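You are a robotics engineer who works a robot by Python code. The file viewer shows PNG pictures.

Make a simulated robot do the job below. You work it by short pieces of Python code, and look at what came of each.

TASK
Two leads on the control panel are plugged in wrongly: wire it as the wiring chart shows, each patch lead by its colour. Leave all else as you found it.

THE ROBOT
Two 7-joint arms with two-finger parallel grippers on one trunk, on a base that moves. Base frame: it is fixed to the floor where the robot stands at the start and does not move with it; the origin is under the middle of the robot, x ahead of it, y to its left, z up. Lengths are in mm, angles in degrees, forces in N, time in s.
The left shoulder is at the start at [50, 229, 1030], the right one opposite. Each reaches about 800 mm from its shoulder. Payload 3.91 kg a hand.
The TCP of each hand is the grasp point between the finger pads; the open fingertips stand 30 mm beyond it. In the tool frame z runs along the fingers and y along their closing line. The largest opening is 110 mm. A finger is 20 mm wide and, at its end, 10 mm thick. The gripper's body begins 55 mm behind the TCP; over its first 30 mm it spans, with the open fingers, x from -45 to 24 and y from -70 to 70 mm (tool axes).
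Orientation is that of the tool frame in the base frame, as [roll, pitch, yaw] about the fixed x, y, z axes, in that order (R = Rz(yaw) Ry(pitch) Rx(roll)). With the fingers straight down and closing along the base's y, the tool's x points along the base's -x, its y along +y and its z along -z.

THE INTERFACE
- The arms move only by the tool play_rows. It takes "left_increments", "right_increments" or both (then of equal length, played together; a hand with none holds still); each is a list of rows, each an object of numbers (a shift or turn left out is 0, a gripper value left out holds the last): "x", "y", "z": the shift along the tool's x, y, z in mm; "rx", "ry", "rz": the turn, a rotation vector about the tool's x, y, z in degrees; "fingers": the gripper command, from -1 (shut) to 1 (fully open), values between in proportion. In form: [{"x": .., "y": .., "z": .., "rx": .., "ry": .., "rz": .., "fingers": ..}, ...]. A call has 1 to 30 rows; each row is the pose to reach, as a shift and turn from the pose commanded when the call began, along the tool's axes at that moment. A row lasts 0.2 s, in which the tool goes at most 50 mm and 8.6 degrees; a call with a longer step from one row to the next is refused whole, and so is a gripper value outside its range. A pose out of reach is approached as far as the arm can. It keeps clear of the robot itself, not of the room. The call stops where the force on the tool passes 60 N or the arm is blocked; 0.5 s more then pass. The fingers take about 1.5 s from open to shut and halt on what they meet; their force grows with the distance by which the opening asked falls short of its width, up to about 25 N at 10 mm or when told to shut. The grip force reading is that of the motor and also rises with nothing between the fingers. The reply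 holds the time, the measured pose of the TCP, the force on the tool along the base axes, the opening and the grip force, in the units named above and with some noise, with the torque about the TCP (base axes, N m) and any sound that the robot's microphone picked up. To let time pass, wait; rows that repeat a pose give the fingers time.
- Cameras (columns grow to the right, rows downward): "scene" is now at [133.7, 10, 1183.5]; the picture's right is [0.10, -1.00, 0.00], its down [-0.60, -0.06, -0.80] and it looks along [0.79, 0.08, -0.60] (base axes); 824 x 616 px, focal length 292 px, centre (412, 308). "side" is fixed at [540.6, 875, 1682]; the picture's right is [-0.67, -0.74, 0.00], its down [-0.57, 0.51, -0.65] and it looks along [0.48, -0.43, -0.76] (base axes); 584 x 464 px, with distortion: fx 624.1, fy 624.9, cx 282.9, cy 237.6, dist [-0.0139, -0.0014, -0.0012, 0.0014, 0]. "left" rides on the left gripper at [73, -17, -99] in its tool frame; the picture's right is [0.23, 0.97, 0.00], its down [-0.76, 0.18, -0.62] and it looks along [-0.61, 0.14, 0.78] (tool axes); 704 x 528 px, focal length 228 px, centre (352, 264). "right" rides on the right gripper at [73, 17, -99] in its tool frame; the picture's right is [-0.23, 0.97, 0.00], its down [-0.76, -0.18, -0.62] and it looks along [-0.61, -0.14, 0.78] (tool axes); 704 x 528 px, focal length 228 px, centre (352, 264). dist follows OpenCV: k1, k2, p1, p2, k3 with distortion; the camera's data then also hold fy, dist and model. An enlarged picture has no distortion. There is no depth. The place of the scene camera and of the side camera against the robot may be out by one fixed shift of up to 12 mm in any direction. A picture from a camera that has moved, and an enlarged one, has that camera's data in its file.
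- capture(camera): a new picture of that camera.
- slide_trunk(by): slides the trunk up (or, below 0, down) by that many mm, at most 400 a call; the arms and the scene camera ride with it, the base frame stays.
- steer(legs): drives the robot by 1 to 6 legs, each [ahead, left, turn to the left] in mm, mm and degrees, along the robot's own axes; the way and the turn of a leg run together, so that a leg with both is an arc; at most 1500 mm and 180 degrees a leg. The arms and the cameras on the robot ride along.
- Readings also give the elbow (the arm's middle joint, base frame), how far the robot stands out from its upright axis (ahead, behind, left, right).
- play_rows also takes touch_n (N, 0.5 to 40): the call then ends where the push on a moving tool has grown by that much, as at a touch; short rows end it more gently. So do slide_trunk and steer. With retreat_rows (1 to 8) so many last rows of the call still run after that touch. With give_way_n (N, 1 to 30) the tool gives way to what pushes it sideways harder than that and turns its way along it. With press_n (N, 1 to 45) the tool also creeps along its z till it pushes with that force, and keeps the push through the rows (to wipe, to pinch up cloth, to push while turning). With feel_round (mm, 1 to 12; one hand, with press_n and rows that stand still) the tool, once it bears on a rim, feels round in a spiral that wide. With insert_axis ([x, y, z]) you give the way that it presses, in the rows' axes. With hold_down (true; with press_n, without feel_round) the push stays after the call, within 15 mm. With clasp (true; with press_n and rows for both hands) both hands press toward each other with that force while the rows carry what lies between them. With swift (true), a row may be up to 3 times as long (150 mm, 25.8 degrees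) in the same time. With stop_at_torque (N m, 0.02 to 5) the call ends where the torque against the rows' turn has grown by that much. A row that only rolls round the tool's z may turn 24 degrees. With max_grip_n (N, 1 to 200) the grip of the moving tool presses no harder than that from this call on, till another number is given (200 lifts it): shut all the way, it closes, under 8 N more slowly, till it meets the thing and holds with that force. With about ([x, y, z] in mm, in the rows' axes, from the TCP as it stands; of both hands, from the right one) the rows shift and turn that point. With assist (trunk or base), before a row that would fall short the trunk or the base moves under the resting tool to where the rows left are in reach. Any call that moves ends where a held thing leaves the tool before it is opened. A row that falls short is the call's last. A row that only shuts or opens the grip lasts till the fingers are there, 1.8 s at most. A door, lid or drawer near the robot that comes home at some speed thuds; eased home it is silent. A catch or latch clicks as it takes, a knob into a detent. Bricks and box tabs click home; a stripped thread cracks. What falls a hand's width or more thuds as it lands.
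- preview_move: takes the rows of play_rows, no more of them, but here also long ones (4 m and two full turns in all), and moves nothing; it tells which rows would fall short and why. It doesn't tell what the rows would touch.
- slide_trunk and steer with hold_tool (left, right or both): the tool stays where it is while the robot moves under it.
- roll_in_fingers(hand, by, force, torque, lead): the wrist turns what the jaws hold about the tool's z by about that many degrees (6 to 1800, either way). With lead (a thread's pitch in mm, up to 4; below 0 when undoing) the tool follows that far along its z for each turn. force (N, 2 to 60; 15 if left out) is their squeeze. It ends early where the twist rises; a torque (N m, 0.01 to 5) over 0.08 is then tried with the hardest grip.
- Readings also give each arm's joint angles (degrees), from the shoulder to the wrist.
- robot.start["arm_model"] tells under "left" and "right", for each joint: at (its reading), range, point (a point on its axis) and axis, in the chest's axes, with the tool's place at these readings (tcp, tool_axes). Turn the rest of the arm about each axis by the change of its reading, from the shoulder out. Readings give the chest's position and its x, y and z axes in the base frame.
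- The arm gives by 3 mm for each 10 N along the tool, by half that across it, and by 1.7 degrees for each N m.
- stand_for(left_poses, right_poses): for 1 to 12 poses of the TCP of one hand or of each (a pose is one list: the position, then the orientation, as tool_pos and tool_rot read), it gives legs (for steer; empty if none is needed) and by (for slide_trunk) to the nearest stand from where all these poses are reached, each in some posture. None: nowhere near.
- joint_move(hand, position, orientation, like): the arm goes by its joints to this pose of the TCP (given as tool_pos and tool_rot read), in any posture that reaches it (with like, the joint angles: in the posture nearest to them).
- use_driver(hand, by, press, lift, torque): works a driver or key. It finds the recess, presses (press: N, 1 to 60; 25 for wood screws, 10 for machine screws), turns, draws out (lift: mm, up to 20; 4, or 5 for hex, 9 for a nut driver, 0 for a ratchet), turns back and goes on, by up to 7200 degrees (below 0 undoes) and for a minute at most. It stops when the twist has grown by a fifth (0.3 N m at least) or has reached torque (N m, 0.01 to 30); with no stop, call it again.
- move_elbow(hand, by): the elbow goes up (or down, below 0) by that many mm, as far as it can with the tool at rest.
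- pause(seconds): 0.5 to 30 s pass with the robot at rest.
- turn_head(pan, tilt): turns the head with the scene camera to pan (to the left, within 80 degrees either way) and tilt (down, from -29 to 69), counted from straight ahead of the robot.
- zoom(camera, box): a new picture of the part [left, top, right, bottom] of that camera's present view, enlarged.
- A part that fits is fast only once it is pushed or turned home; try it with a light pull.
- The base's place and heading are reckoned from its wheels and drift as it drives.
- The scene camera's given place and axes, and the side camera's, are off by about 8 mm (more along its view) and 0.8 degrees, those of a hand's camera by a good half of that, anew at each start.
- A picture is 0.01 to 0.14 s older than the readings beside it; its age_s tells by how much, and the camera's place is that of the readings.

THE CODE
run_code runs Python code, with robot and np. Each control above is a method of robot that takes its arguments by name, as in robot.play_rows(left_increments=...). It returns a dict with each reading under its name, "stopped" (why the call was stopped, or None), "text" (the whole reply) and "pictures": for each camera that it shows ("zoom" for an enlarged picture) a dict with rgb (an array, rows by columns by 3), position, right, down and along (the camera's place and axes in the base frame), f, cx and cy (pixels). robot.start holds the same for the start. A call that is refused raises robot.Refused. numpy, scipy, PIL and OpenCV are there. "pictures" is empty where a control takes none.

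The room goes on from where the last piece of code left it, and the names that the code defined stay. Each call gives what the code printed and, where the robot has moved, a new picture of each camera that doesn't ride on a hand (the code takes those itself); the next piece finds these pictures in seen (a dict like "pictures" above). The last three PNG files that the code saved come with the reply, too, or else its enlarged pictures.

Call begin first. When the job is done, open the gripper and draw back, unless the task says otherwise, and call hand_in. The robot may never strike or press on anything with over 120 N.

Request:
begin()

```text
The code runs in /workdir/runs/start0.
time: 0.0
left_tool_pos: [394.0, 419.1, 1091.9]
left_tool_rot: [179.9, 0.0, 180.0]
left_wrist_force: [0.2, 0.4, 0.4]
left_wrist_torque: [0.0, -0.02, 0.01]
left_grip_width: 109.9
left_finger_force: 0.0
left_joint angles: [-9.9, 128.8, 22.0, 88.2, 128.3, -98.5, 12.3]
left_elbow: [105.9, 465.9, 1222.1]
right_tool_pos: [416.8, 12.2, 1013.9]
right_tool_rot: [-179.9, 0.0, -180.0]
right_wrist_force: [-1.4, -0.6, 0.3]
right_wrist_torque: [0.04, -0.01, 0.0]
right_grip_width: 110.2
right_finger_force: 0.1
right_joint angles: [109.7, 11.4, -82.8, 86.5, -71.0, 101.8, -101.6]
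right_elbow: [337.2, -268.7, 1136.5]
trunk travel left (down, up): [-250.0, 253.0]
robot x, y, heading: [1.4, 1.6, 0.2]
stands out: [461.0, 295.0, 534.0, 329.0]
chest position: [0.2, -0.8, 1030.5]
chest axes: [[1.0, 0.0, 0.0], [0.0, 1.0, 0.0], [0.0, 0.0, 1.0]]
head pan, tilt: [5.5, 37.1]
at 0 s; pictures: scene, side
```

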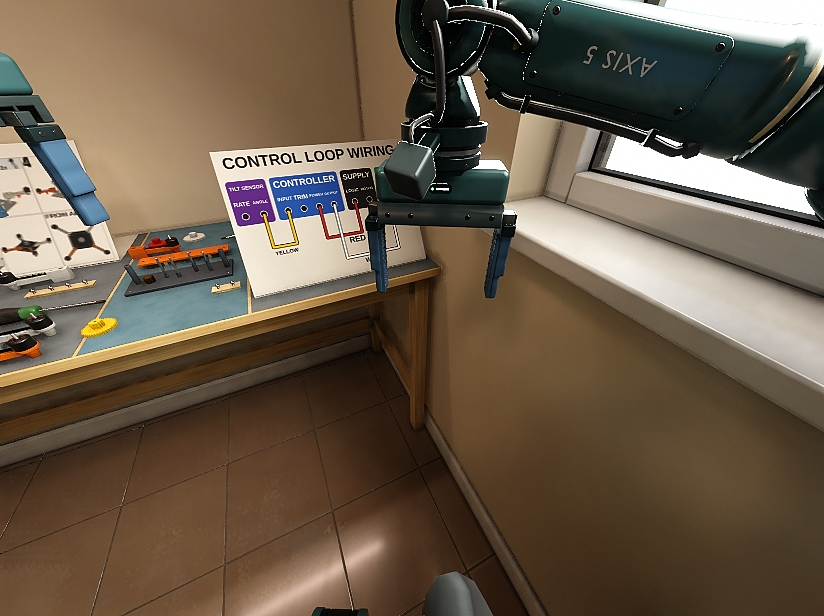

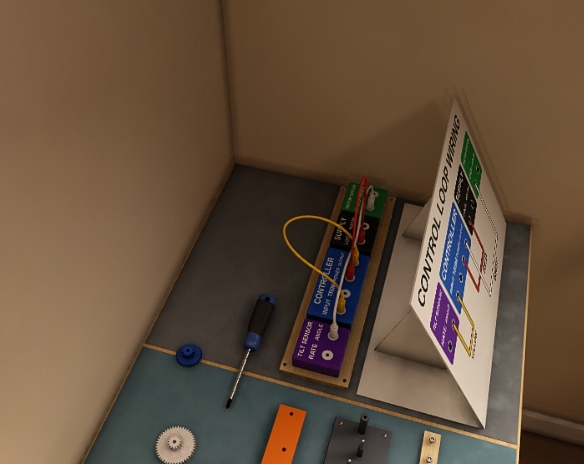

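```python
import numpy as np, cv2
from PIL import Image
print(robot.start.keys())
print(robot.start['arm_model'])
for k,v in robot.start['pictures'].items():
    print(k,{a:b for a,b in v.items() if a!='rgb'})
def save(p,name): Image.fromarray(p['rgb']).save(name)
r=robot.zoom(camera='scene',box=[200,130,440,310]); save(r['pictures']['zoom'],'a.png')
r=robot.zoom(camera='side',box=[260,160,440,400]); save(r['pictures']['zoom'],'b.png')
r=robot.zoom(camera='side',box=[380,90,560,420]); save(r['pictures']['zoom'],'c.png')
```

```text
dict_keys(['stopped', 'text', 'time', 'left_tool_pos', 'left_tool_rot', 'left_wrist_force', 'left_wrist_torque', 'left_grip_width', 'left_finger_force', 'left_joint angles', 'left_elbow', 'right_tool_pos', 'right_tool_rot', 'right_wrist_force', 'right_wrist_torque', 'right_grip_width', 'right_finger_force', 'right_joint angles', 'right_elbow', 'trunk travel left (down, up)', 'robot x, y, heading', 'stands out', 'chest position', 'chest axes', 'head pan, tilt', 'pictures', 'arm_model'])
{'left': {'at': [-9.89, 128.82, 22.01, 88.16, 128.32, -98.5, 12.28], 'range': [[-66.0, 170.0], [-23.0, 147.0], [-147.0, 147.0], [2.0, 144.0], [-164.0, 164.0], [-115.0, 115.0], [-172.0, 172.0]], 'point': [[50.0, 164.6, 0.0], [50.0, 229.0, 0.0], [60.0, 301.5, 57.4], [102.6, 465.8, 194.0], [196.9, 461.4, 220.5], [394.1, 418.6, 250.7], [394.1, 418.6, 195.7]], 'axis': [[0.0, -1.0, 0.0], [0.9851, 0.0, -0.1717], [-0.1076, -0.7791, -0.6176], [0.2451, 0.5812, -0.776], [-0.9665, 0.2097, -0.1482], [-0.2121, -0.9773, 0.0002], [-0.0003, 0.0002, 1.0]], 'slides': [False, False, False, False, False, False, False], 'tcp': [394.2, 418.6, 60.7], 'tool_axes': [[-1.0, -0.0006, -0.0003], [-0.0006, 1.0, -0.0002], [0.0003, -0.0002, -1.0]]}, 'right': {'at': [109.73, 11.37, -82.76, 86.51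, -70.96, 101.8, -101.63], 'range': [[-66.0, 170.0], [-23.0, 147.0], [-147.0, 147.0], [2.0, 144.0], [-164.0, 164.0], [-115.0, 115.0], [-172.0, 172.0]], 'point': [[50.0, -164.6, 0.0], [50.0, -229.0, 0.0], [135.8, -247.3, 30.8], [338.9, -270.7, 106.3], [376.1, -183.7, 132.3], [416.4, 11.8, 174.1], [416.4, 11.8, 119.1]], 'axis': [[0.0, -1.0, 0.0], [0.3377, 0.0, -0.9413], [0.9228, -0.1971, 0.331], [-0.3584, -0.1236, 0.9254], [0.1974, 0.9587, 0.2045], [-0.9795, 0.2017, 0.0001], [-0.0001, 0.0, -1.0]], 'slides': [False, False, False, False, False, False, False], 'tcp': [416.4, 11.9, -15.9], 'tool_axes': [[-1.0, 0.0001, 0.0001], [0.0001, 1.0, 0.0], [-0.0001, 0.0, -1.0]]}}
scene {'position': array([ 133.7,   10. , 1183.5]), 'right': array([ 0.0954, -0.9954,  0.    ]), 'down': array([-0.5999, -0.0575, -0.798 ]), 'along': array([ 0.7944,  0.0761, -0.6026]), 'f': 292.1, 'cx': 412.0, 'cy': 308.0, 'age_s': 0.048}
right {'position': array([ 343.8,   28.8, 1112.7]), 'right': array([0.2276, 0.9737, 0.    ]), 'down': array([ 0.7617, -0.1781,  0.6229]), 'along': array([ 0.6066, -0.1418, -0.7823]), 'f': 228.2, 'cx': 352.0, 'cy': 264.0, 'age_s': 0.021}
left {'position': array([ 321.2,  401. , 1189.2]), 'right': array([-2.290e-01,  9.734e-01,  6.000e-04]), 'down': array([0.7604, 0.1785, 0.6245]), 'along': array([ 0.6078,  0.1435, -0.7811]), 'f': 228.2, 'cx': 352.0, 'cy': 264.0, 'age_s': 0.036}
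side {'position': array([ 540.6,  875. , 1682. ]), 'right': array([-0.67  , -0.7424,  0.    ]), 'down': array([-0.5663,  0.511 , -0.6467]), 'along': array([ 0.4801, -0.4333, -0.7627]), 'f': 624.1, 'cx': 282.9, 'cy': 237.6, 'fy': 624.9, 'dist': array([-0.0139, -0.0014, -0.0012,  0.0014,  0.    ]), 'model': 'radial', 'age_s': 0.059}
at 0 s; pictures: a.png, b.png, c.png
```

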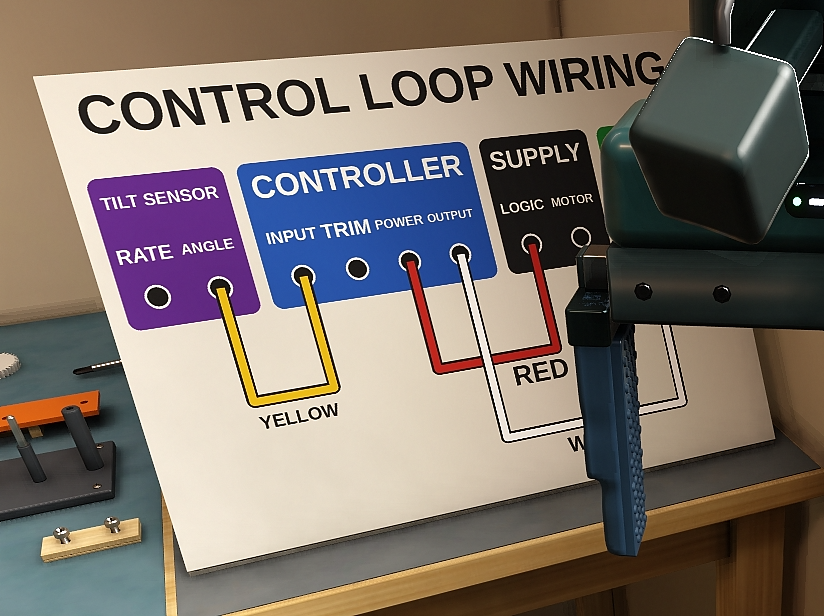

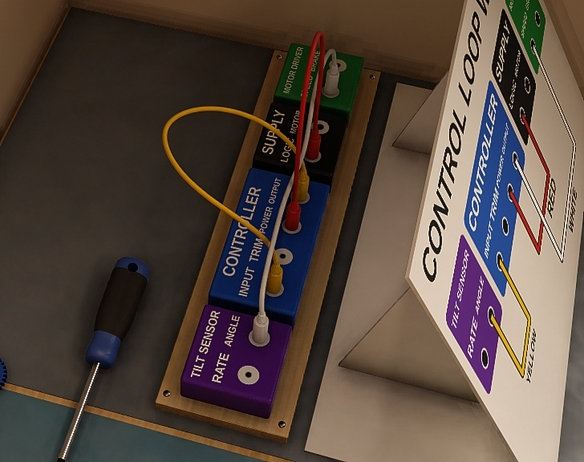

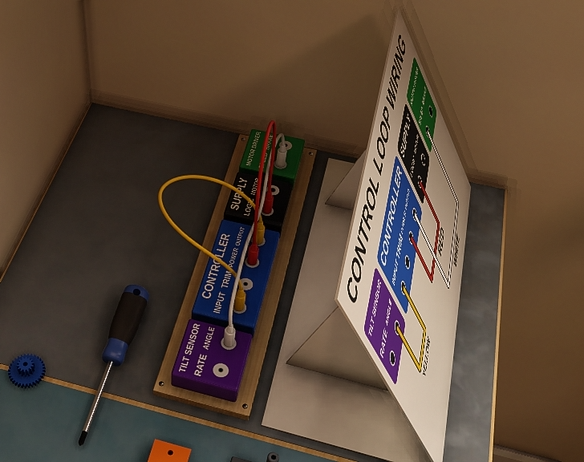

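```python
def ray(p,u,v):
    if 'dist' in p and p.get('dist') is not None and np.any(np.array(p['dist'])!=0):
        K=np.array([[p['f'],0,p['cx']],[0,p.get('fy',p['f']),p['cy']],[0,0,1]])
        x,y=cv2.undistortPoints(np.array([[[u,v]]],float),K,np.array(p['dist'],float))[0,0]
    else:
        x=(u-p['cx'])/p['f']; y=(v-p['cy'])/p.get('fy',p['f'])
    d=np.array(p['along'])+x*np.array(p['right'])+y*np.array(p['down'])
    return np.array(p['position'],float),d/np.linalg.norm(d)
def tri(*obs):
    A=np.zeros((3,3));b=np.zeros(3);rs=[]
    for p,u,v in obs:
        o,d=ray(p,u,v);M=np.eye(3)-np.outer(d,d);A+=M;b+=M@o;rs.append((o,M))
    X=np.linalg.solve(A,b)
    return X.round(1),[round(float(np.linalg.norm(M@(X-o))),1) for o,M in rs]
def onz(p,u,v,z):
    o,d=ray(p,u,v);return (o+d*(z-o[2])/d[2]).round(1)
def proj(p,X):
    d=np.array(X,float)-p['position'];z=d@p['along']
    return np.array([p['cx']+p['f']*(d@p['right'])/z,p['cy']+p.get('fy',p['f'])*(d@p['down'])/z]).round(1)
S0=robot.start['pictures']['scene'];D0=robot.start['pictures']['side']
print('chart TL',tri((S0,210,152),(D0,412,305)))
print('chart BL',tri((S0,254,297),(D0,485,428)))
print('bench corner',tri((S0,440,267),(D0,531,225)))
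ims=[]
for pan,tilt in [(50,35),(80,45),(-50,45)]:
    r=robot.turn_head(pan=pan,tilt=tilt)
    r=robot.capture(camera='scene'); save(r['pictures']['scene'],f'h{pan}.png'); ims.append(r['pictures']['scene'])
```

```text
chart TL (array([ 749. ,  482.4, 1076.1]), [5.8, 5.8])
chart BL (array([622.9, 406.4, 815.8]), [1.9, 1.9])
bench corner (array([806.7,   4.9, 806.4]), [5.7, 5.7])
at 5 s; pictures: scene, side, h50.png, h80.png, h-50.png
```

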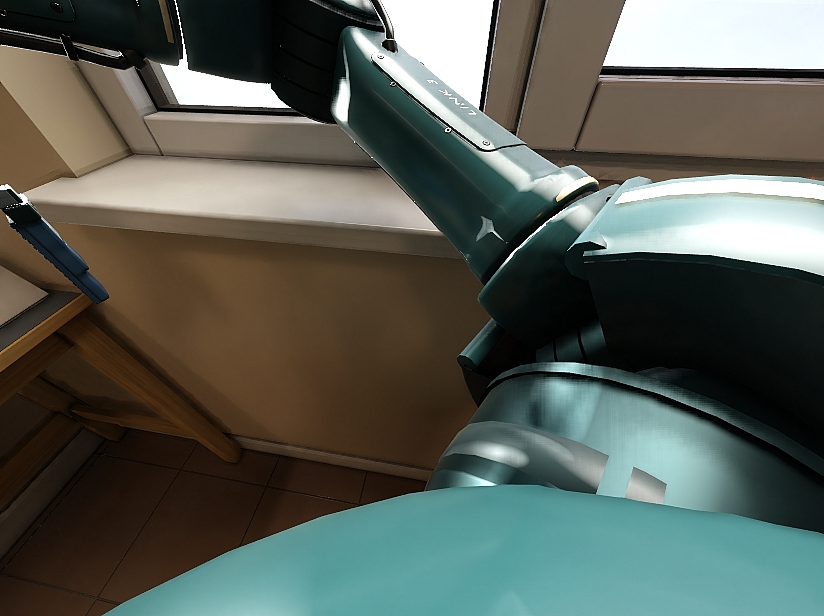

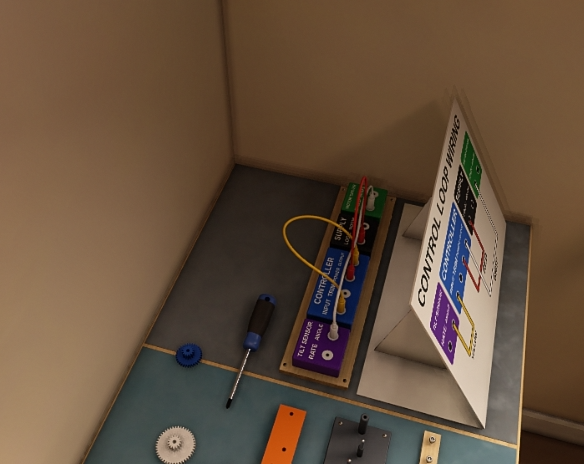

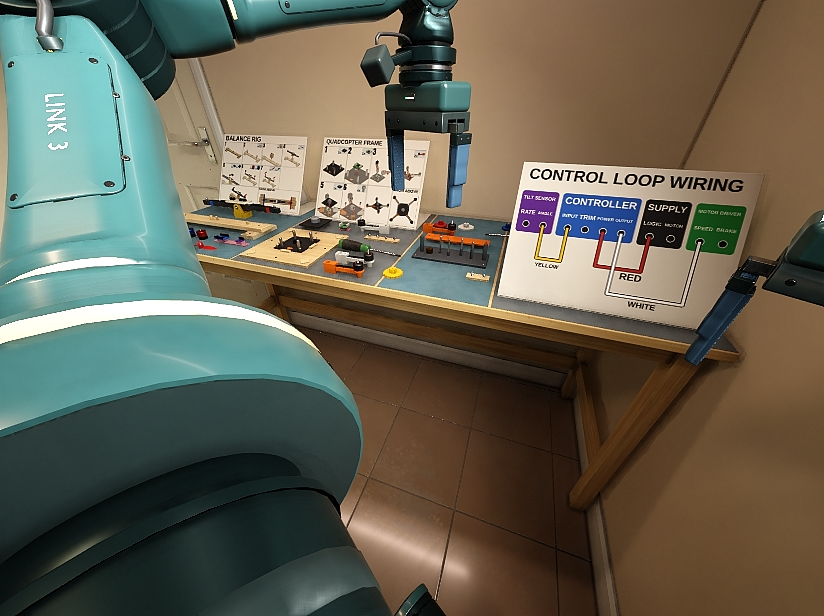

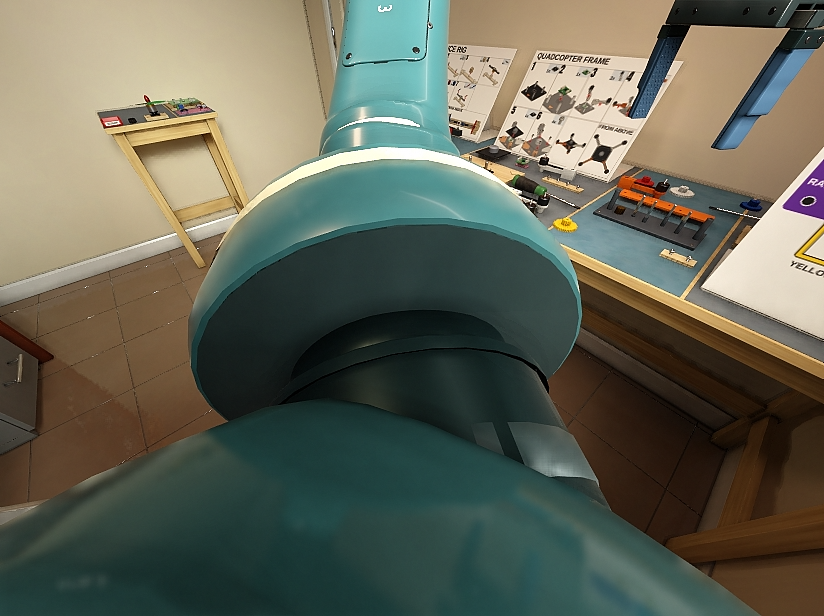

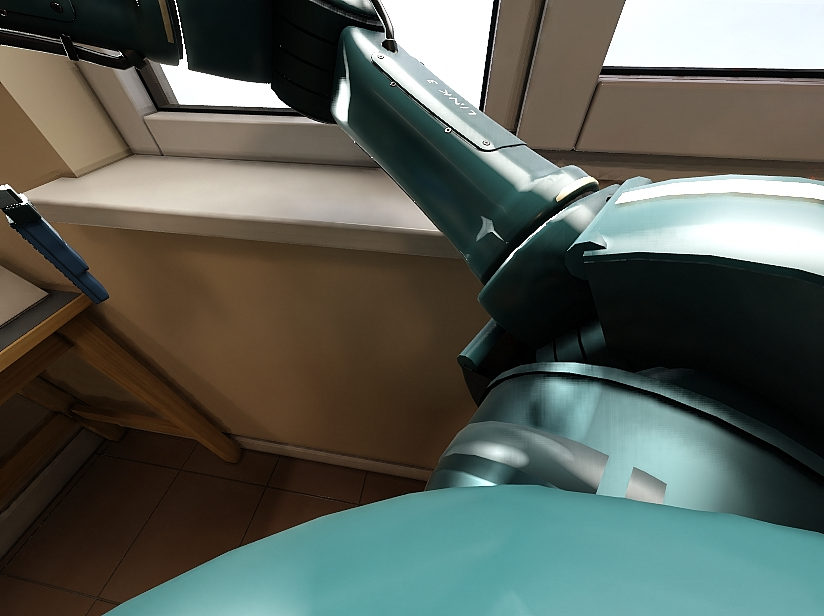

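```python
S1,S2,S3=ims
print('chart TL',tri((S1,524,162),(D0,412,305),(S0,210,152)))
print('chart TR',tri((S1,765,173),(D0,456,97)))
print('chart BL',tri((S1,497,294),(D0,485,428),(S0,254,297)))
print('corner',tri((S1,741,353),(D0,531,225),(S0,440,267),(S3,82,294)))
z=810
for n,(u,v) in dict(backcorner=(235,165),frontcorner=(531,225),front2=(518,463),back2=(85,463),chartBR=(507,222),chartBL=(485,428),cbL=(358,396),cbR=(404,203),pFL=(348,388),pBL=(279,372),pFR=(396,198),pBR=(342,186)).items():
    print(n,onz(D0,u,v,z))
for n,(u,v) in dict(rate=(328,355),angle=(333,336),inp=(341,309),trim=(345,293),speed=(371,206)).items():
    print(n,onz(D0,u,v,850))
print('floor', [onz(S0,u,v,0) for u,v in [(430,440),(530,615),(0,470),(370,350)]])
print('floor', [onz(S3,u,v,0) for u,v in [(240,448),(430,482)]])
print('sill',tri((S0,500,228),(S3,45,205)))
print(robot.turn_head(pan=20,tilt=35)['text'])
```

```text
chart TL (array([ 750.8,  479.1, 1077.5]), [7.7, 9.6, 2.3])
chart TR (array([ 962.6,  116.1, 1075.1]), [11.1, 11.1])
chart BL (array([624.6, 404.2, 816.8]), [5.9, 4.9, 1.1])
corner (array([805.5,   3.7, 810.5]), [11.1, 9.1, 2.7, 5.9])
backcorner [1298.2  322.5  810. ]
frontcorner [802.2  15.8 810. ]
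front2 [559.7 412.7 810. ]
back2 [967.6 865.3 810. ]
chartBR [836.7  42.7 810. ]
chartBL [622.  404.8 810. ]
cbL [781.1 505.4 810. ]
cbR [998.2 148.6 810. ]
pFL [800.4 507.1 810. ]
pBL [890.9 567.  810. ]
pFR [1017.3  149.9  810. ]
pBR [1110.3  204.1  810. ]
rate [846.5 507.3 850. ]
angle [865.  478.2 850. ]
inp [891.6 433.5 850. ]
trim [909.1 406.4 850. ]
speed [1012.6  232.4  850. ]
floor [array([783.9,  -3.8,   0. ]), array([ 299.9, -307.3,    0. ]), array([ 504.1, 1649.9,    0. ]), array([1279.4,  358. ,    0. ])]
floor [array([859.,  34.,   0.]), array([ 231.7, -341.1,    0. ])]
sill (array([ 448.6,  -57. , 1063.2]), [2.2, 2.2])
time: 7.2
left_tool_pos: [394.0, 419.1, 1091.9]
left_tool_rot: [179.9, 0.0, 180.0]
left_wrist_force: [-0.2, -0.3, 0.1]
left_wrist_torque: [-0.03, -0.01, -0.04]
left_grip_width: 109.9
left_finger_force: 0.0
left_joint angles: [-9.9, 128.8, 22.0, 88.2, 128.3, -98.5, 12.3]
left_elbow: [105.9, 465.9, 1222.1]
right_tool_pos: [416.8, 12.2, 1013.9]
right_tool_rot: [-179.9, 0.0, -180.0]
right_wrist_force: [-0.4, -0.6, 0.8]
right_wrist_torque: [0.0, 0.01, 0.01]
right_grip_width: 110.2
right_finger_force: 0.0
right_joint angles: [109.7, 11.4, -82.8, 86.5, -71.0, 101.8, -101.6]
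right_elbow: [337.2, -268.7, 1136.5]
trunk travel left (down, up): [-250.0, 253.0]
robot x, y, heading: [1.4, 1.6, 0.2]
stands out: [461.0, 295.0, 534.0, 329.0]
chest position: [0.2, -0.8, 1030.5]
chest axes: [[1.0, 0.0, 0.0], [0.0, 1.0, 0.0], [0.0, 0.0, 1.0]]
head pan, tilt: [20.0, 35.0]
at 7 s; pictures: scene, side
```

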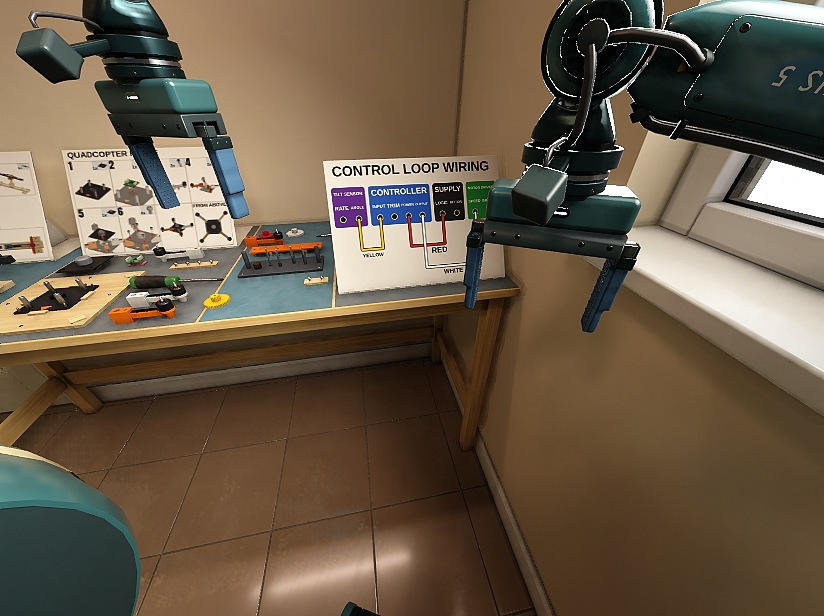

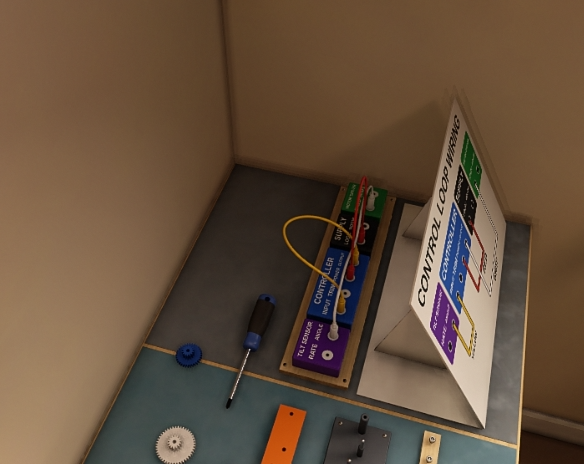

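```python
def brief(r,hands=('left','right')):
    print('t',r['time'],'stopped:',r['stopped'])
    for h in hands:
        print(h,'pos',r[h+'_tool_pos'],'rot',r[h+'_tool_rot'],'F',r[h+'_wrist_force'],'T',r[h+'_wrist_torque'],'w',r[h+'_grip_width'],'gf',r[h+'_finger_force'])
        print('   q',r[h+'_joint angles'],'elbow',r[h+'_elbow'])
    print('base',r['robot x, y, heading'],'chest',r['chest position'],'out',r['stands out'])
r=robot.steer(legs=[[0,60,20],[0,40,11.5]]); brief(r)
r=robot.slide_trunk(by=245); brief(r)
robot.turn_head(pan=0,tilt=69)
r=robot.capture(camera='scene'); save(r['pictures']['scene'],'a.png')
r=robot.capture(camera='left'); save(r['pictures']['left'],'b.png')
r=robot.capture(camera='right'); save(r['pictures']['right'],'c.png')
robot.turn_head(pan=0,tilt=35)
```

```text
t 9.7 stopped: None
left pos [86.1, 658.4, 1090.4] rot [179.9, 0.0, -148.1] F [0.4, -0.3, -0.9] T [0.0, -0.03, -0.01] w 109.9 gf 0.1
   q [-9.9, 128.8, 22.0, 88.2, 128.3, -98.5, 12.3] elbow [-182.6, 544.3, 1224.3]
right pos [319.2, 323.9, 1013.3] rot [180.0, 0.0, -148.2] F [0.8, -0.2, -0.6] T [0.02, -0.01, 0.0] w 110.2 gf 0.1
   q [109.7, 11.4, -82.8, 86.5, -71.0, 101.8, -101.6] elbow [400.6, 43.8, 1136.1]
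base [-25.3, 96.3, 31.7] chest [-27.8, 95.8, 1029.4] out [461.0, 295.0, 534.0, 329.0]
t 13.0 stopped: None
left pos [85.7, 658.8, 1335.2] rot [179.9, 0.1, -148.1] F [-0.6, 0.0, 0.4] T [-0.01, 0.01, 0.05] w 109.9 gf 0.0
   q [-9.8, 128.8, 22.0, 88.3, 128.3, -98.4, 12.3] elbow [-185.6, 544.7, 1467.8]
right pos [319.5, 325.8, 1258.7] rot [180.0, 0.0, -148.1] F [-0.1, 0.0, 0.1] T [0.03, 0.02, 0.03] w 110.2 gf 0.0
   q [109.7, 11.4, -82.9, 86.6, -70.9, 101.6, -101.7] elbow [402.2, 45.0, 1381.0]
base [-25.4, 96.4, 31.7] chest [-27.9, 94.9, 1274.4] out [461.0, 295.0, 534.0, 329.0]
at 16 s; pictures: scene, side, a.png, b.png, c.png
```

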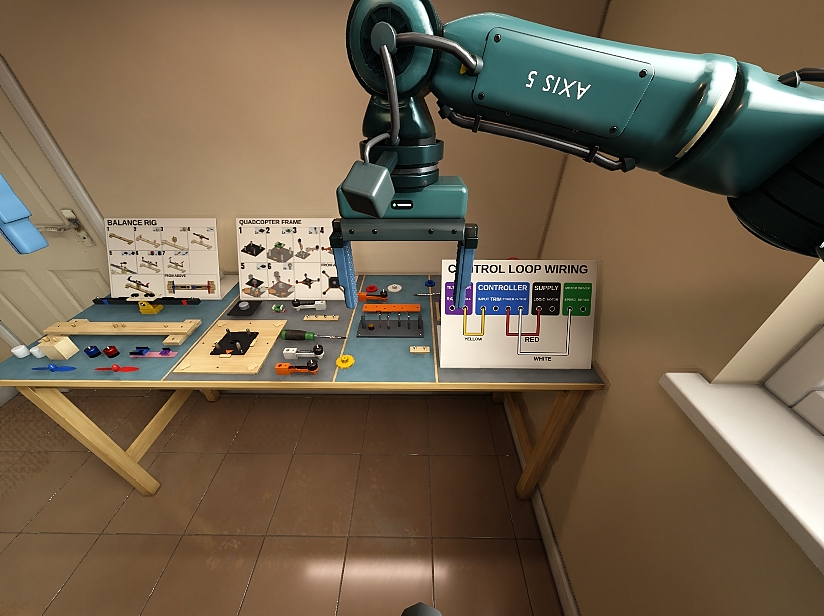

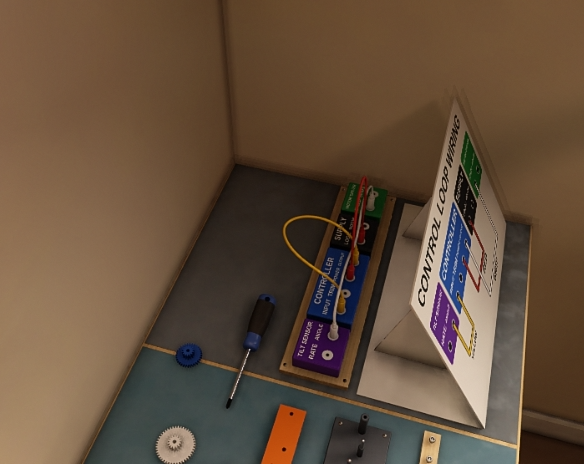

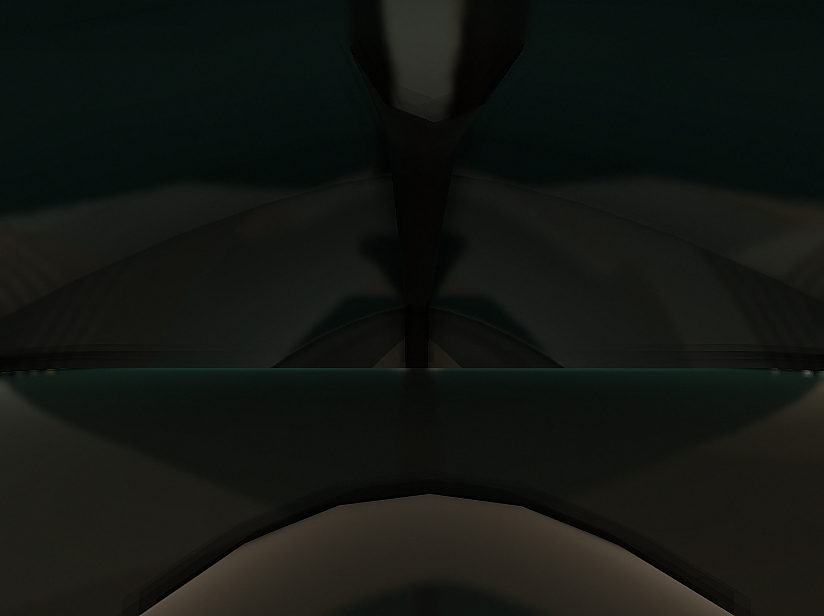

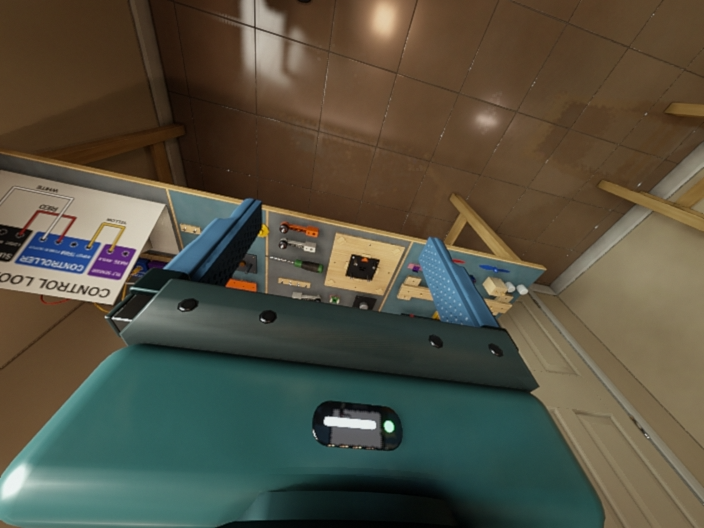

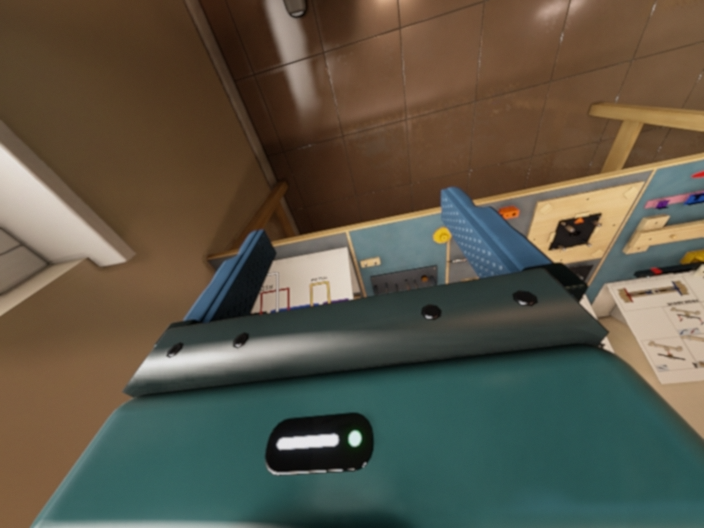

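```python
from scipy.spatial.transform import Rotation as Rot
ST={'r':r}
def upd(r):
    ST['r']=r; return r
def now():
    return upd(robot.capture(camera='side'))
def pose(h,r=None):
    r=r or ST['r']
    return np.array(r[h+'_tool_pos'],float),Rot.from_euler('xyz',r[h+'_tool_rot'],degrees=True).as_matrix()
def eul(R): return Rot.from_matrix(R).as_euler('xyz',degrees=True).round(2).tolist()
def rows_to(h,p,R=None,step=30,astep=6,fingers=None,n=None):
    p0,R0=pose(h)
    if R is None: R=R0
    d=R0.T@(np.array(p,float)-p0); rv=Rot.from_matrix(R0.T@R).as_rotvec(degrees=True)
    if n is None: n=int(max(1,np.ceil(np.linalg.norm(d)/step),np.ceil(np.linalg.norm(rv)/astep)))
    rows=[]
    for i in range(1,n+1):
        s=i/n
        row=dict(x=d[0]*s,y=d[1]*s,z=d[2]*s,rx=rv[0]*s,ry=rv[1]*s,rz=rv[2]*s)
        row={k:round(float(v),3) for k,v in row.items()}
        if fingers is not None: row['fingers']=fingers
        rows.append(row)
    return rows
def go(h,p,R=None,step=30,astep=6,fingers=None,n=None,**kw):
    rows=rows_to(h,p,R,step,astep,fingers,n)
    assert len(rows)<=30,len(rows)
    return upd(robot.play_rows(**{h+'_increments':rows},**kw))
def pv(h,p,R=None,**k):
    return robot.preview_move(**{h+'_increments':rows_to(h,p,R,**k)})['text']
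def Rz(a): return Rot.from_euler('z',a,degrees=True).as_matrix()
def cap(c,name=None):
    r=upd(robot.capture(camera=c)); p=r['pictures'][c]
    if name: save(p,name)
    return p
def zm(c,box,name=None):
    r=upd(robot.zoom(camera=c,box=[int(b) for b in box])); p=r['pictures']['zoom']
    if name: save(p,name)
    return p
r=now(); print(r.keys())
p,R=pose('left')
print(pv('left',p,Rz(150)@R)); print(pv('left',p,Rz(-150)@R))
```

```text
dict_keys(['stopped', 'text', 'taken', 'pictures'])
Traceback (most recent call last):
  File "code5", line 40, in <module>
    p,R=pose('left')
        ~~~~^^^^^^^^
  File "code5", line 9, in pose
    return np.array(r[h+'_tool_pos'],float),Rot.from_euler('xyz',r[h+'_tool_rot'],degrees=True).as_matrix()
                    ~^^^^^^^^^^^^^^^
KeyError: 'left_tool_pos'
at 16 s; pictures: none, as the robot has not moved
```

```python
def upd(r):
    if 'left_tool_pos' in r: ST['r']=r
    return r
def now(s=0.5): return upd(robot.pause(seconds=s))
r=now()
p,R=pose('left')
print(pv('left',p,Rz(150)@R)); print(pv('left',p,Rz(-150)@R))
```

```text
every row is in reach
every row is in reach
at 16 s; pictures: scene, side
```

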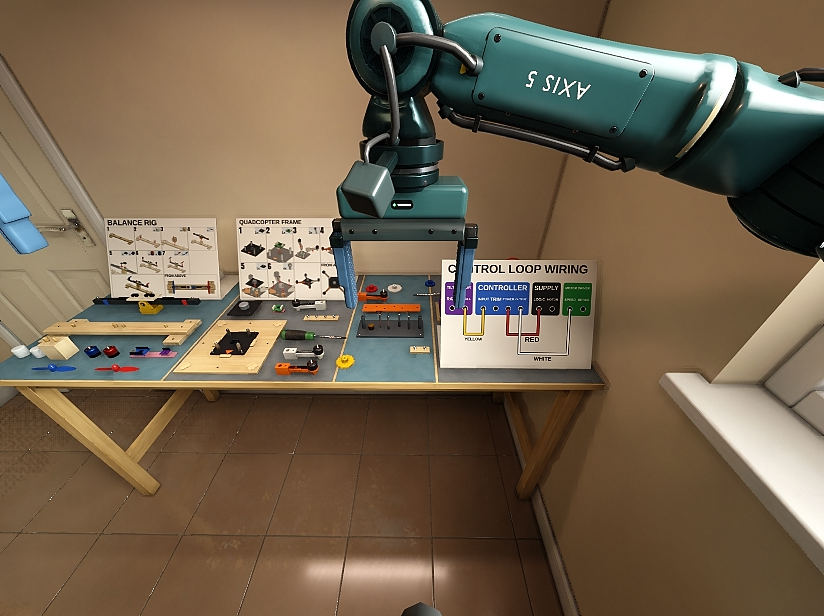

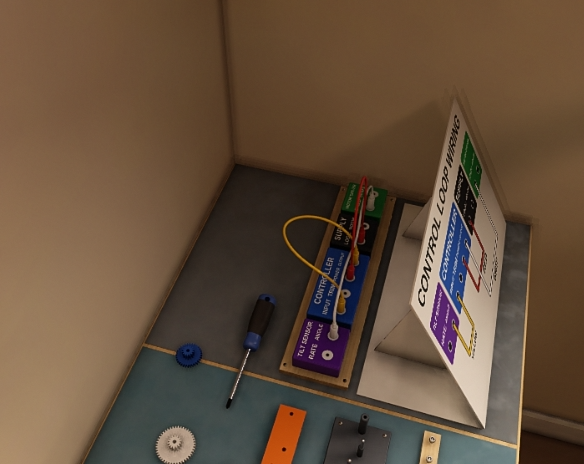

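```python
r=go('left',p,Rz(-140)@R); brief(r)
L1=cap('left','a.png')
```

```text
t 21.5 stopped: None
left pos [86.1, 659.5, 1335.5] rot [179.8, 0.0, 71.6] F [0.5, -0.9, -1.0] T [-0.02, 0.03, 0.0] w 109.9 gf 0.0
   q [-18.7, 120.5, 39.6, 88.0, 119.6, -106.8, -122.3] elbow [-188.6, 575.2, 1428.3]
right pos [319.5, 325.7, 1259.2] rot [180.0, 0.0, -148.2] F [0.3, 0.4, -0.5] T [0.01, 0.01, 0.0] w 110.2 gf 0.1
   q [109.8, 11.4, -82.9, 86.6, -70.9, 101.7, -101.7] elbow [402.6, 44.1, 1381.7]
base [-25.4, 96.4, 31.7] chest [-28.1, 95.6, 1276.1] out [463.0, 295.0, 557.0, 329.0]
at 22 s; pictures: scene, side, a.png
```

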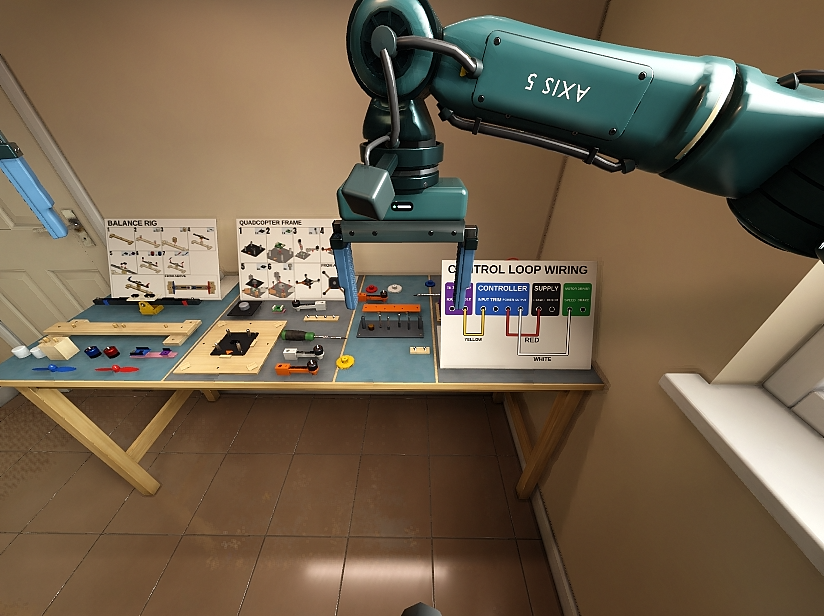

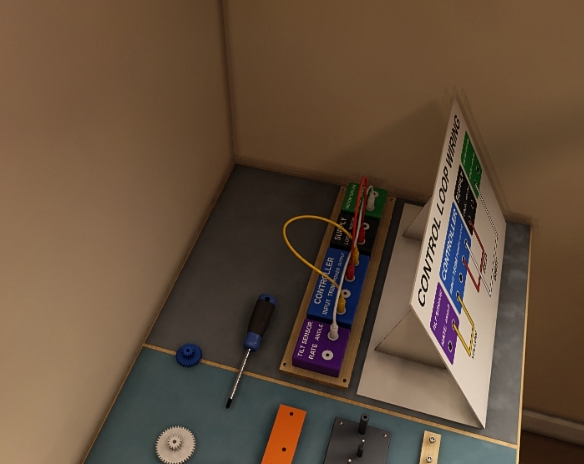

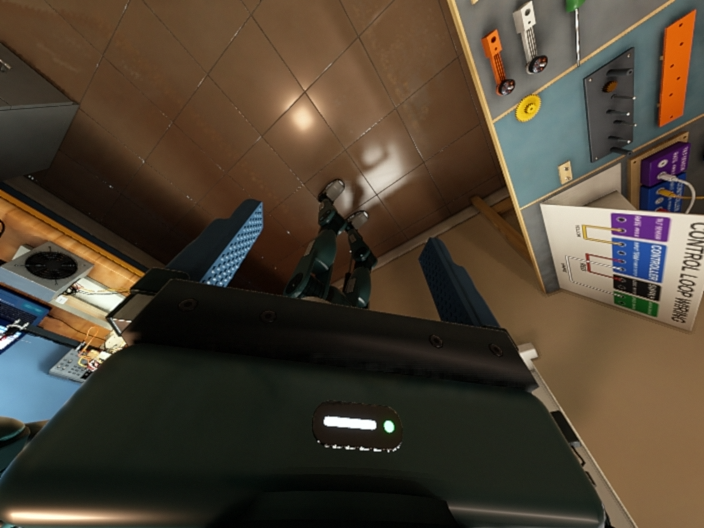

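```python
p,R=pose('left')
Rn=R@Rot.from_euler('y',-30,degrees=True).as_matrix()
print(Rn[:,2]); print(pv('left',p+[30,40,0],Rn))
r=go('left',p+[30,40,0],Rn); brief(r,['left'])
L2=cap('left','a.png')
Z=zm('left',[230,40,490,330],'b.png')
```

```text
[-0.15495607 -0.47539221 -0.86602013]
left hand would fall short: row 5 (row 5: joint 2, 6 at its end (1 is at the shoulder); short by 7.0 mm and 4.0 degrees; no clear posture reaches the last pose from here; it does with the base 100.0 mm ahead and 0.0 to the left; it does with the tool turned by [13.0, 5.0, -5.0] degrees about the base axes; with assist the robot looks for a place from which the rows are in reach)
t 23.2 stopped: None
left pos [111.6, 694.4, 1335.6] rot [-180.0, 26.0, 71.7] F [0.7, 0.0, -0.5] T [0.01, 0.0, 0.02] w 109.9 gf 0.1
   q [-34.2, 146.3, 7.2, 51.7, 160.0, -115.3, -152.5] elbow [-55.8, 549.2, 1479.0]
base [-25.4, 96.5, 31.7] chest [-27.7, 95.3, 1275.4] out [549.0, 295.0, 547.0, 330.0]
at 23 s; pictures: scene, side, a.png, b.png
```

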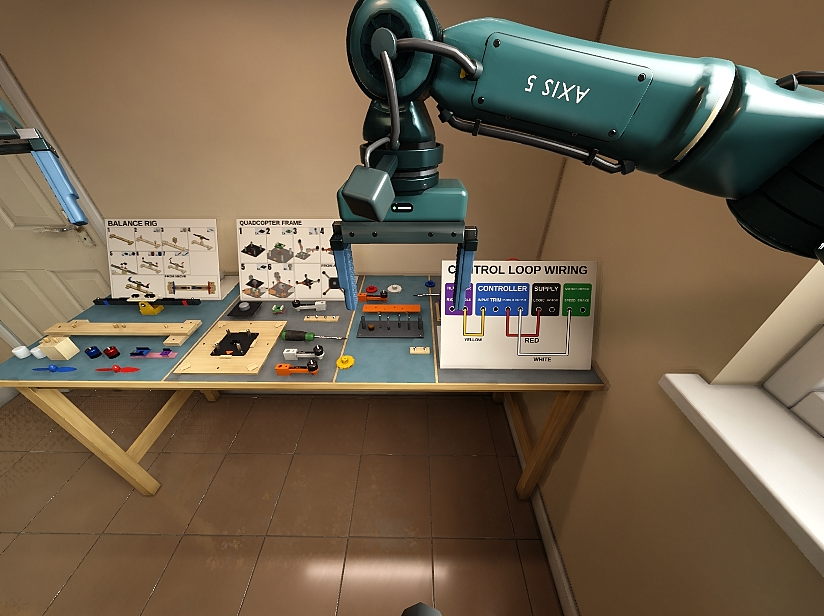

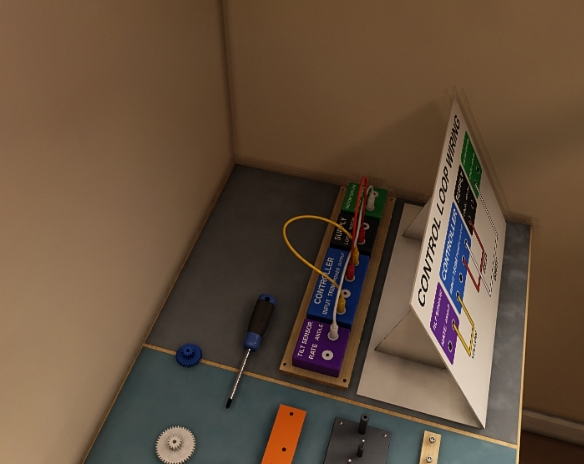

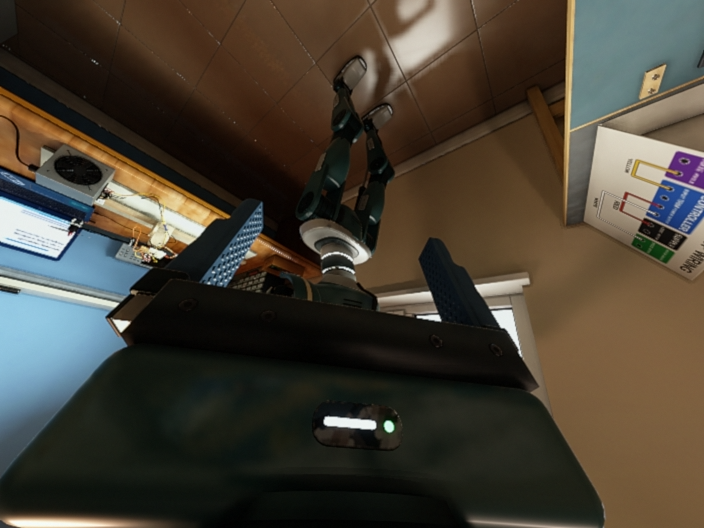

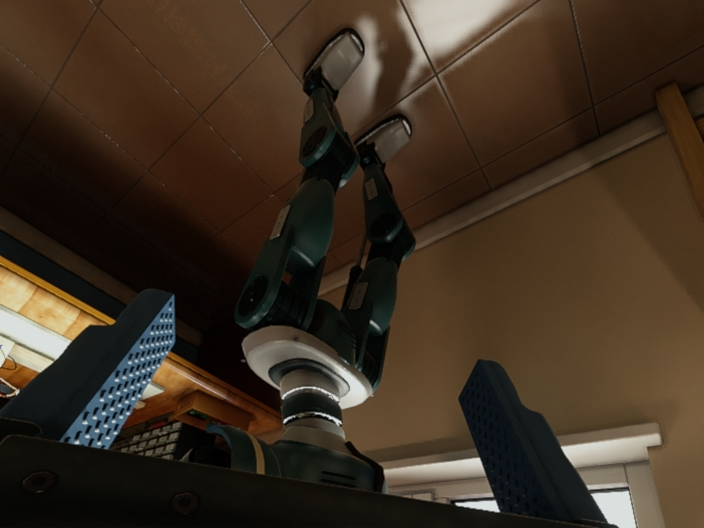

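```python
r=go('left',p,R); 
p,R=pose('left'); r=go('left',p,Rz(120)@R); brief(r)
print('feet',onz(L2,352,58,0),onz(L2,388,106,0))
AM=robot.start['arm_model']
TH=np.radians(31.5); O=np.array([803.,10,0]); RB=Rz(31.5)
def B(u,v,z): return O+RB@np.array([u,v,z],float)
def toB(X): return (RB.T@(np.array(X,float)-O)).round(1)
def fk(h,q):
    m=AM[h]; Rm=np.eye(3); t=np.zeros(3); pts=[]
    for i in range(7):
        a=np.array(m['axis'][i]);a=a/np.linalg.norm(a);c=np.array(m['point'][i])
        pts.append(Rm@c+t)
        Ri=Rot.from_rotvec(a*np.radians(q[i]-m['at'][i])).as_matrix()
        t=t+Rm@(c-Ri@c); Rm=Rm@Ri
    return Rm@np.array(m['tcp'])+t, Rm@np.array(m['tool_axes']).T, np.array(pts)
def chest(r=None):
    r=r or ST['r']; return np.array(r['chest position']),np.array(r['chest axes']).T
c,C=chest()
for h in ('left','right'):
    t,Rm,pts=fk(h,r[h+'_joint angles']); print(h,c+C@t,eul(C@Rm),c+C@pts[3],r[h+'_elbow'])
print(toB(c))
Z=zm('side',[270,165,400,295],'a.png')
Z=zm('side',[290,270,390,370],'b.png')
```

```text
t 29.0 stopped: None
left pos [85.6, 658.3, 1335.9] rot [180.0, 0.1, -168.1] F [-0.4, -0.3, -1.2] T [0.01, 0.0, 0.0] w 109.9 gf 0.0
   q [-7.2, 133.6, 14.8, 88.5, 133.1, -94.4, -10.9] elbow [-183.9, 529.3, 1488.8]
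right pos [319.5, 325.4, 1259.2] rot [180.0, 0.0, -148.2] F [0.0, -0.2, -0.2] T [0.02, 0.01, 0.02] w 110.2 gf 0.0
   q [109.8, 11.4, -82.9, 86.5, -70.9, 101.7, -101.7] elbow [402.3, 42.7, 1383.8]
base [-25.4, 96.4, 31.7] chest [-28.8, 95.0, 1274.8] out [461.0, 295.0, 517.0, 330.0]
feet [-69.5 260.8   0. ] [111.5  28.9   0. ]
left [  85.39706509  657.46459553 1335.9614614 ] [179.85, 0.17, -168.12] [-184.22187639  528.07910723 1488.26309367] [-183.9, 529.3, 1488.8]
right [ 318.98255261  324.76487515 1258.69055945] [179.99, -0.0, -148.17] [ 401.90309531   43.55955178 1381.319169  ] [402.3, 42.7, 1383.8]
[-664.8  507.1 1274.8]
at 29 s; pictures: scene, side, a.png, b.png
```

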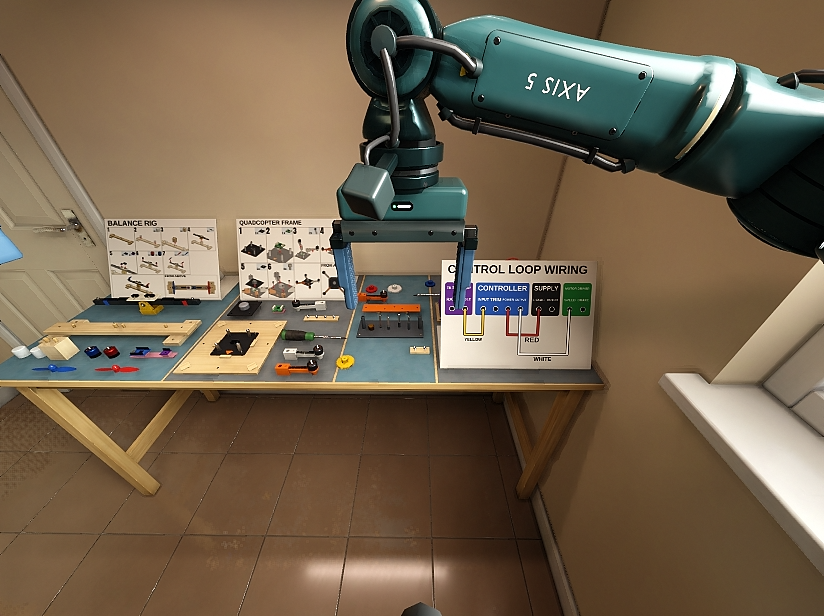

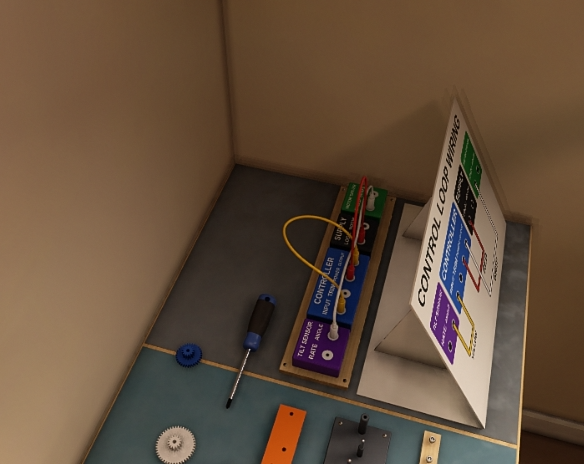

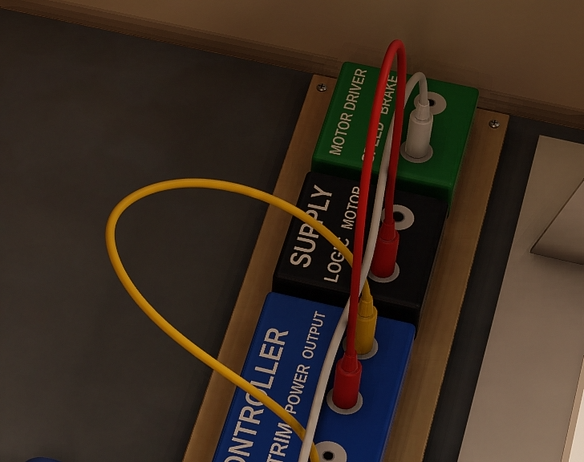

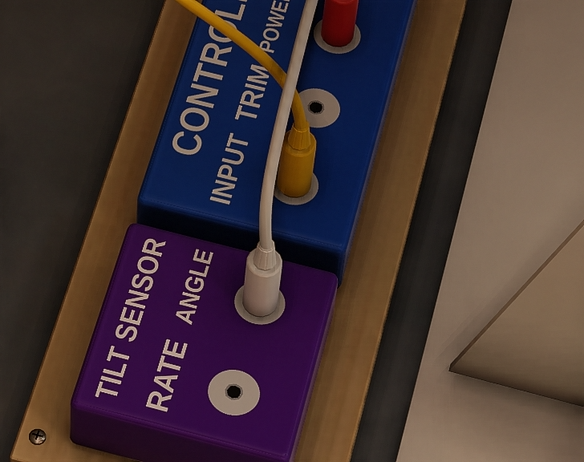

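```python
r=upd(robot.steer(legs=[[390,0,0]])); brief(r); print(toB(r['chest position']),toB(r['right_tool_pos']),toB(r['left_tool_pos']))
robot.turn_head(pan=-20,tilt=45)
S4=cap('scene','a.png')
R1=cap('right','b.png')
```

```text
t 31.7 stopped: None
left pos [416.5, 864.9, 1335.8] rot [179.9, 0.1, -168.3] F [0.7, 0.2, 0.8] T [-0.01, 0.0, 0.01] w 109.9 gf 0.0
   q [-7.2, 133.5, 14.8, 88.5, 133.1, -94.5, -11.1] elbow [149.0, 734.8, 1488.9]
right pos [652.0, 532.6, 1257.7] rot [180.0, 0.0, -148.2] F [1.0, 0.4, -0.7] T [0.0, 0.06, 0.01] w 110.2 gf 0.0
   q [109.8, 11.4, -82.9, 86.5, -70.9, 101.7, -101.7] elbow [735.4, 250.5, 1382.7]
base [305.3, 302.0, 31.8] chest [303.3, 302.1, 1274.9] out [462.0, 295.0, 517.0, 329.0]
[-273.4  510.1 1274.9] [ 144.3  524.5 1257.7] [ 117.1  930.9 1335.8]
at 33 s; pictures: scene, side, a.png, b.png
```

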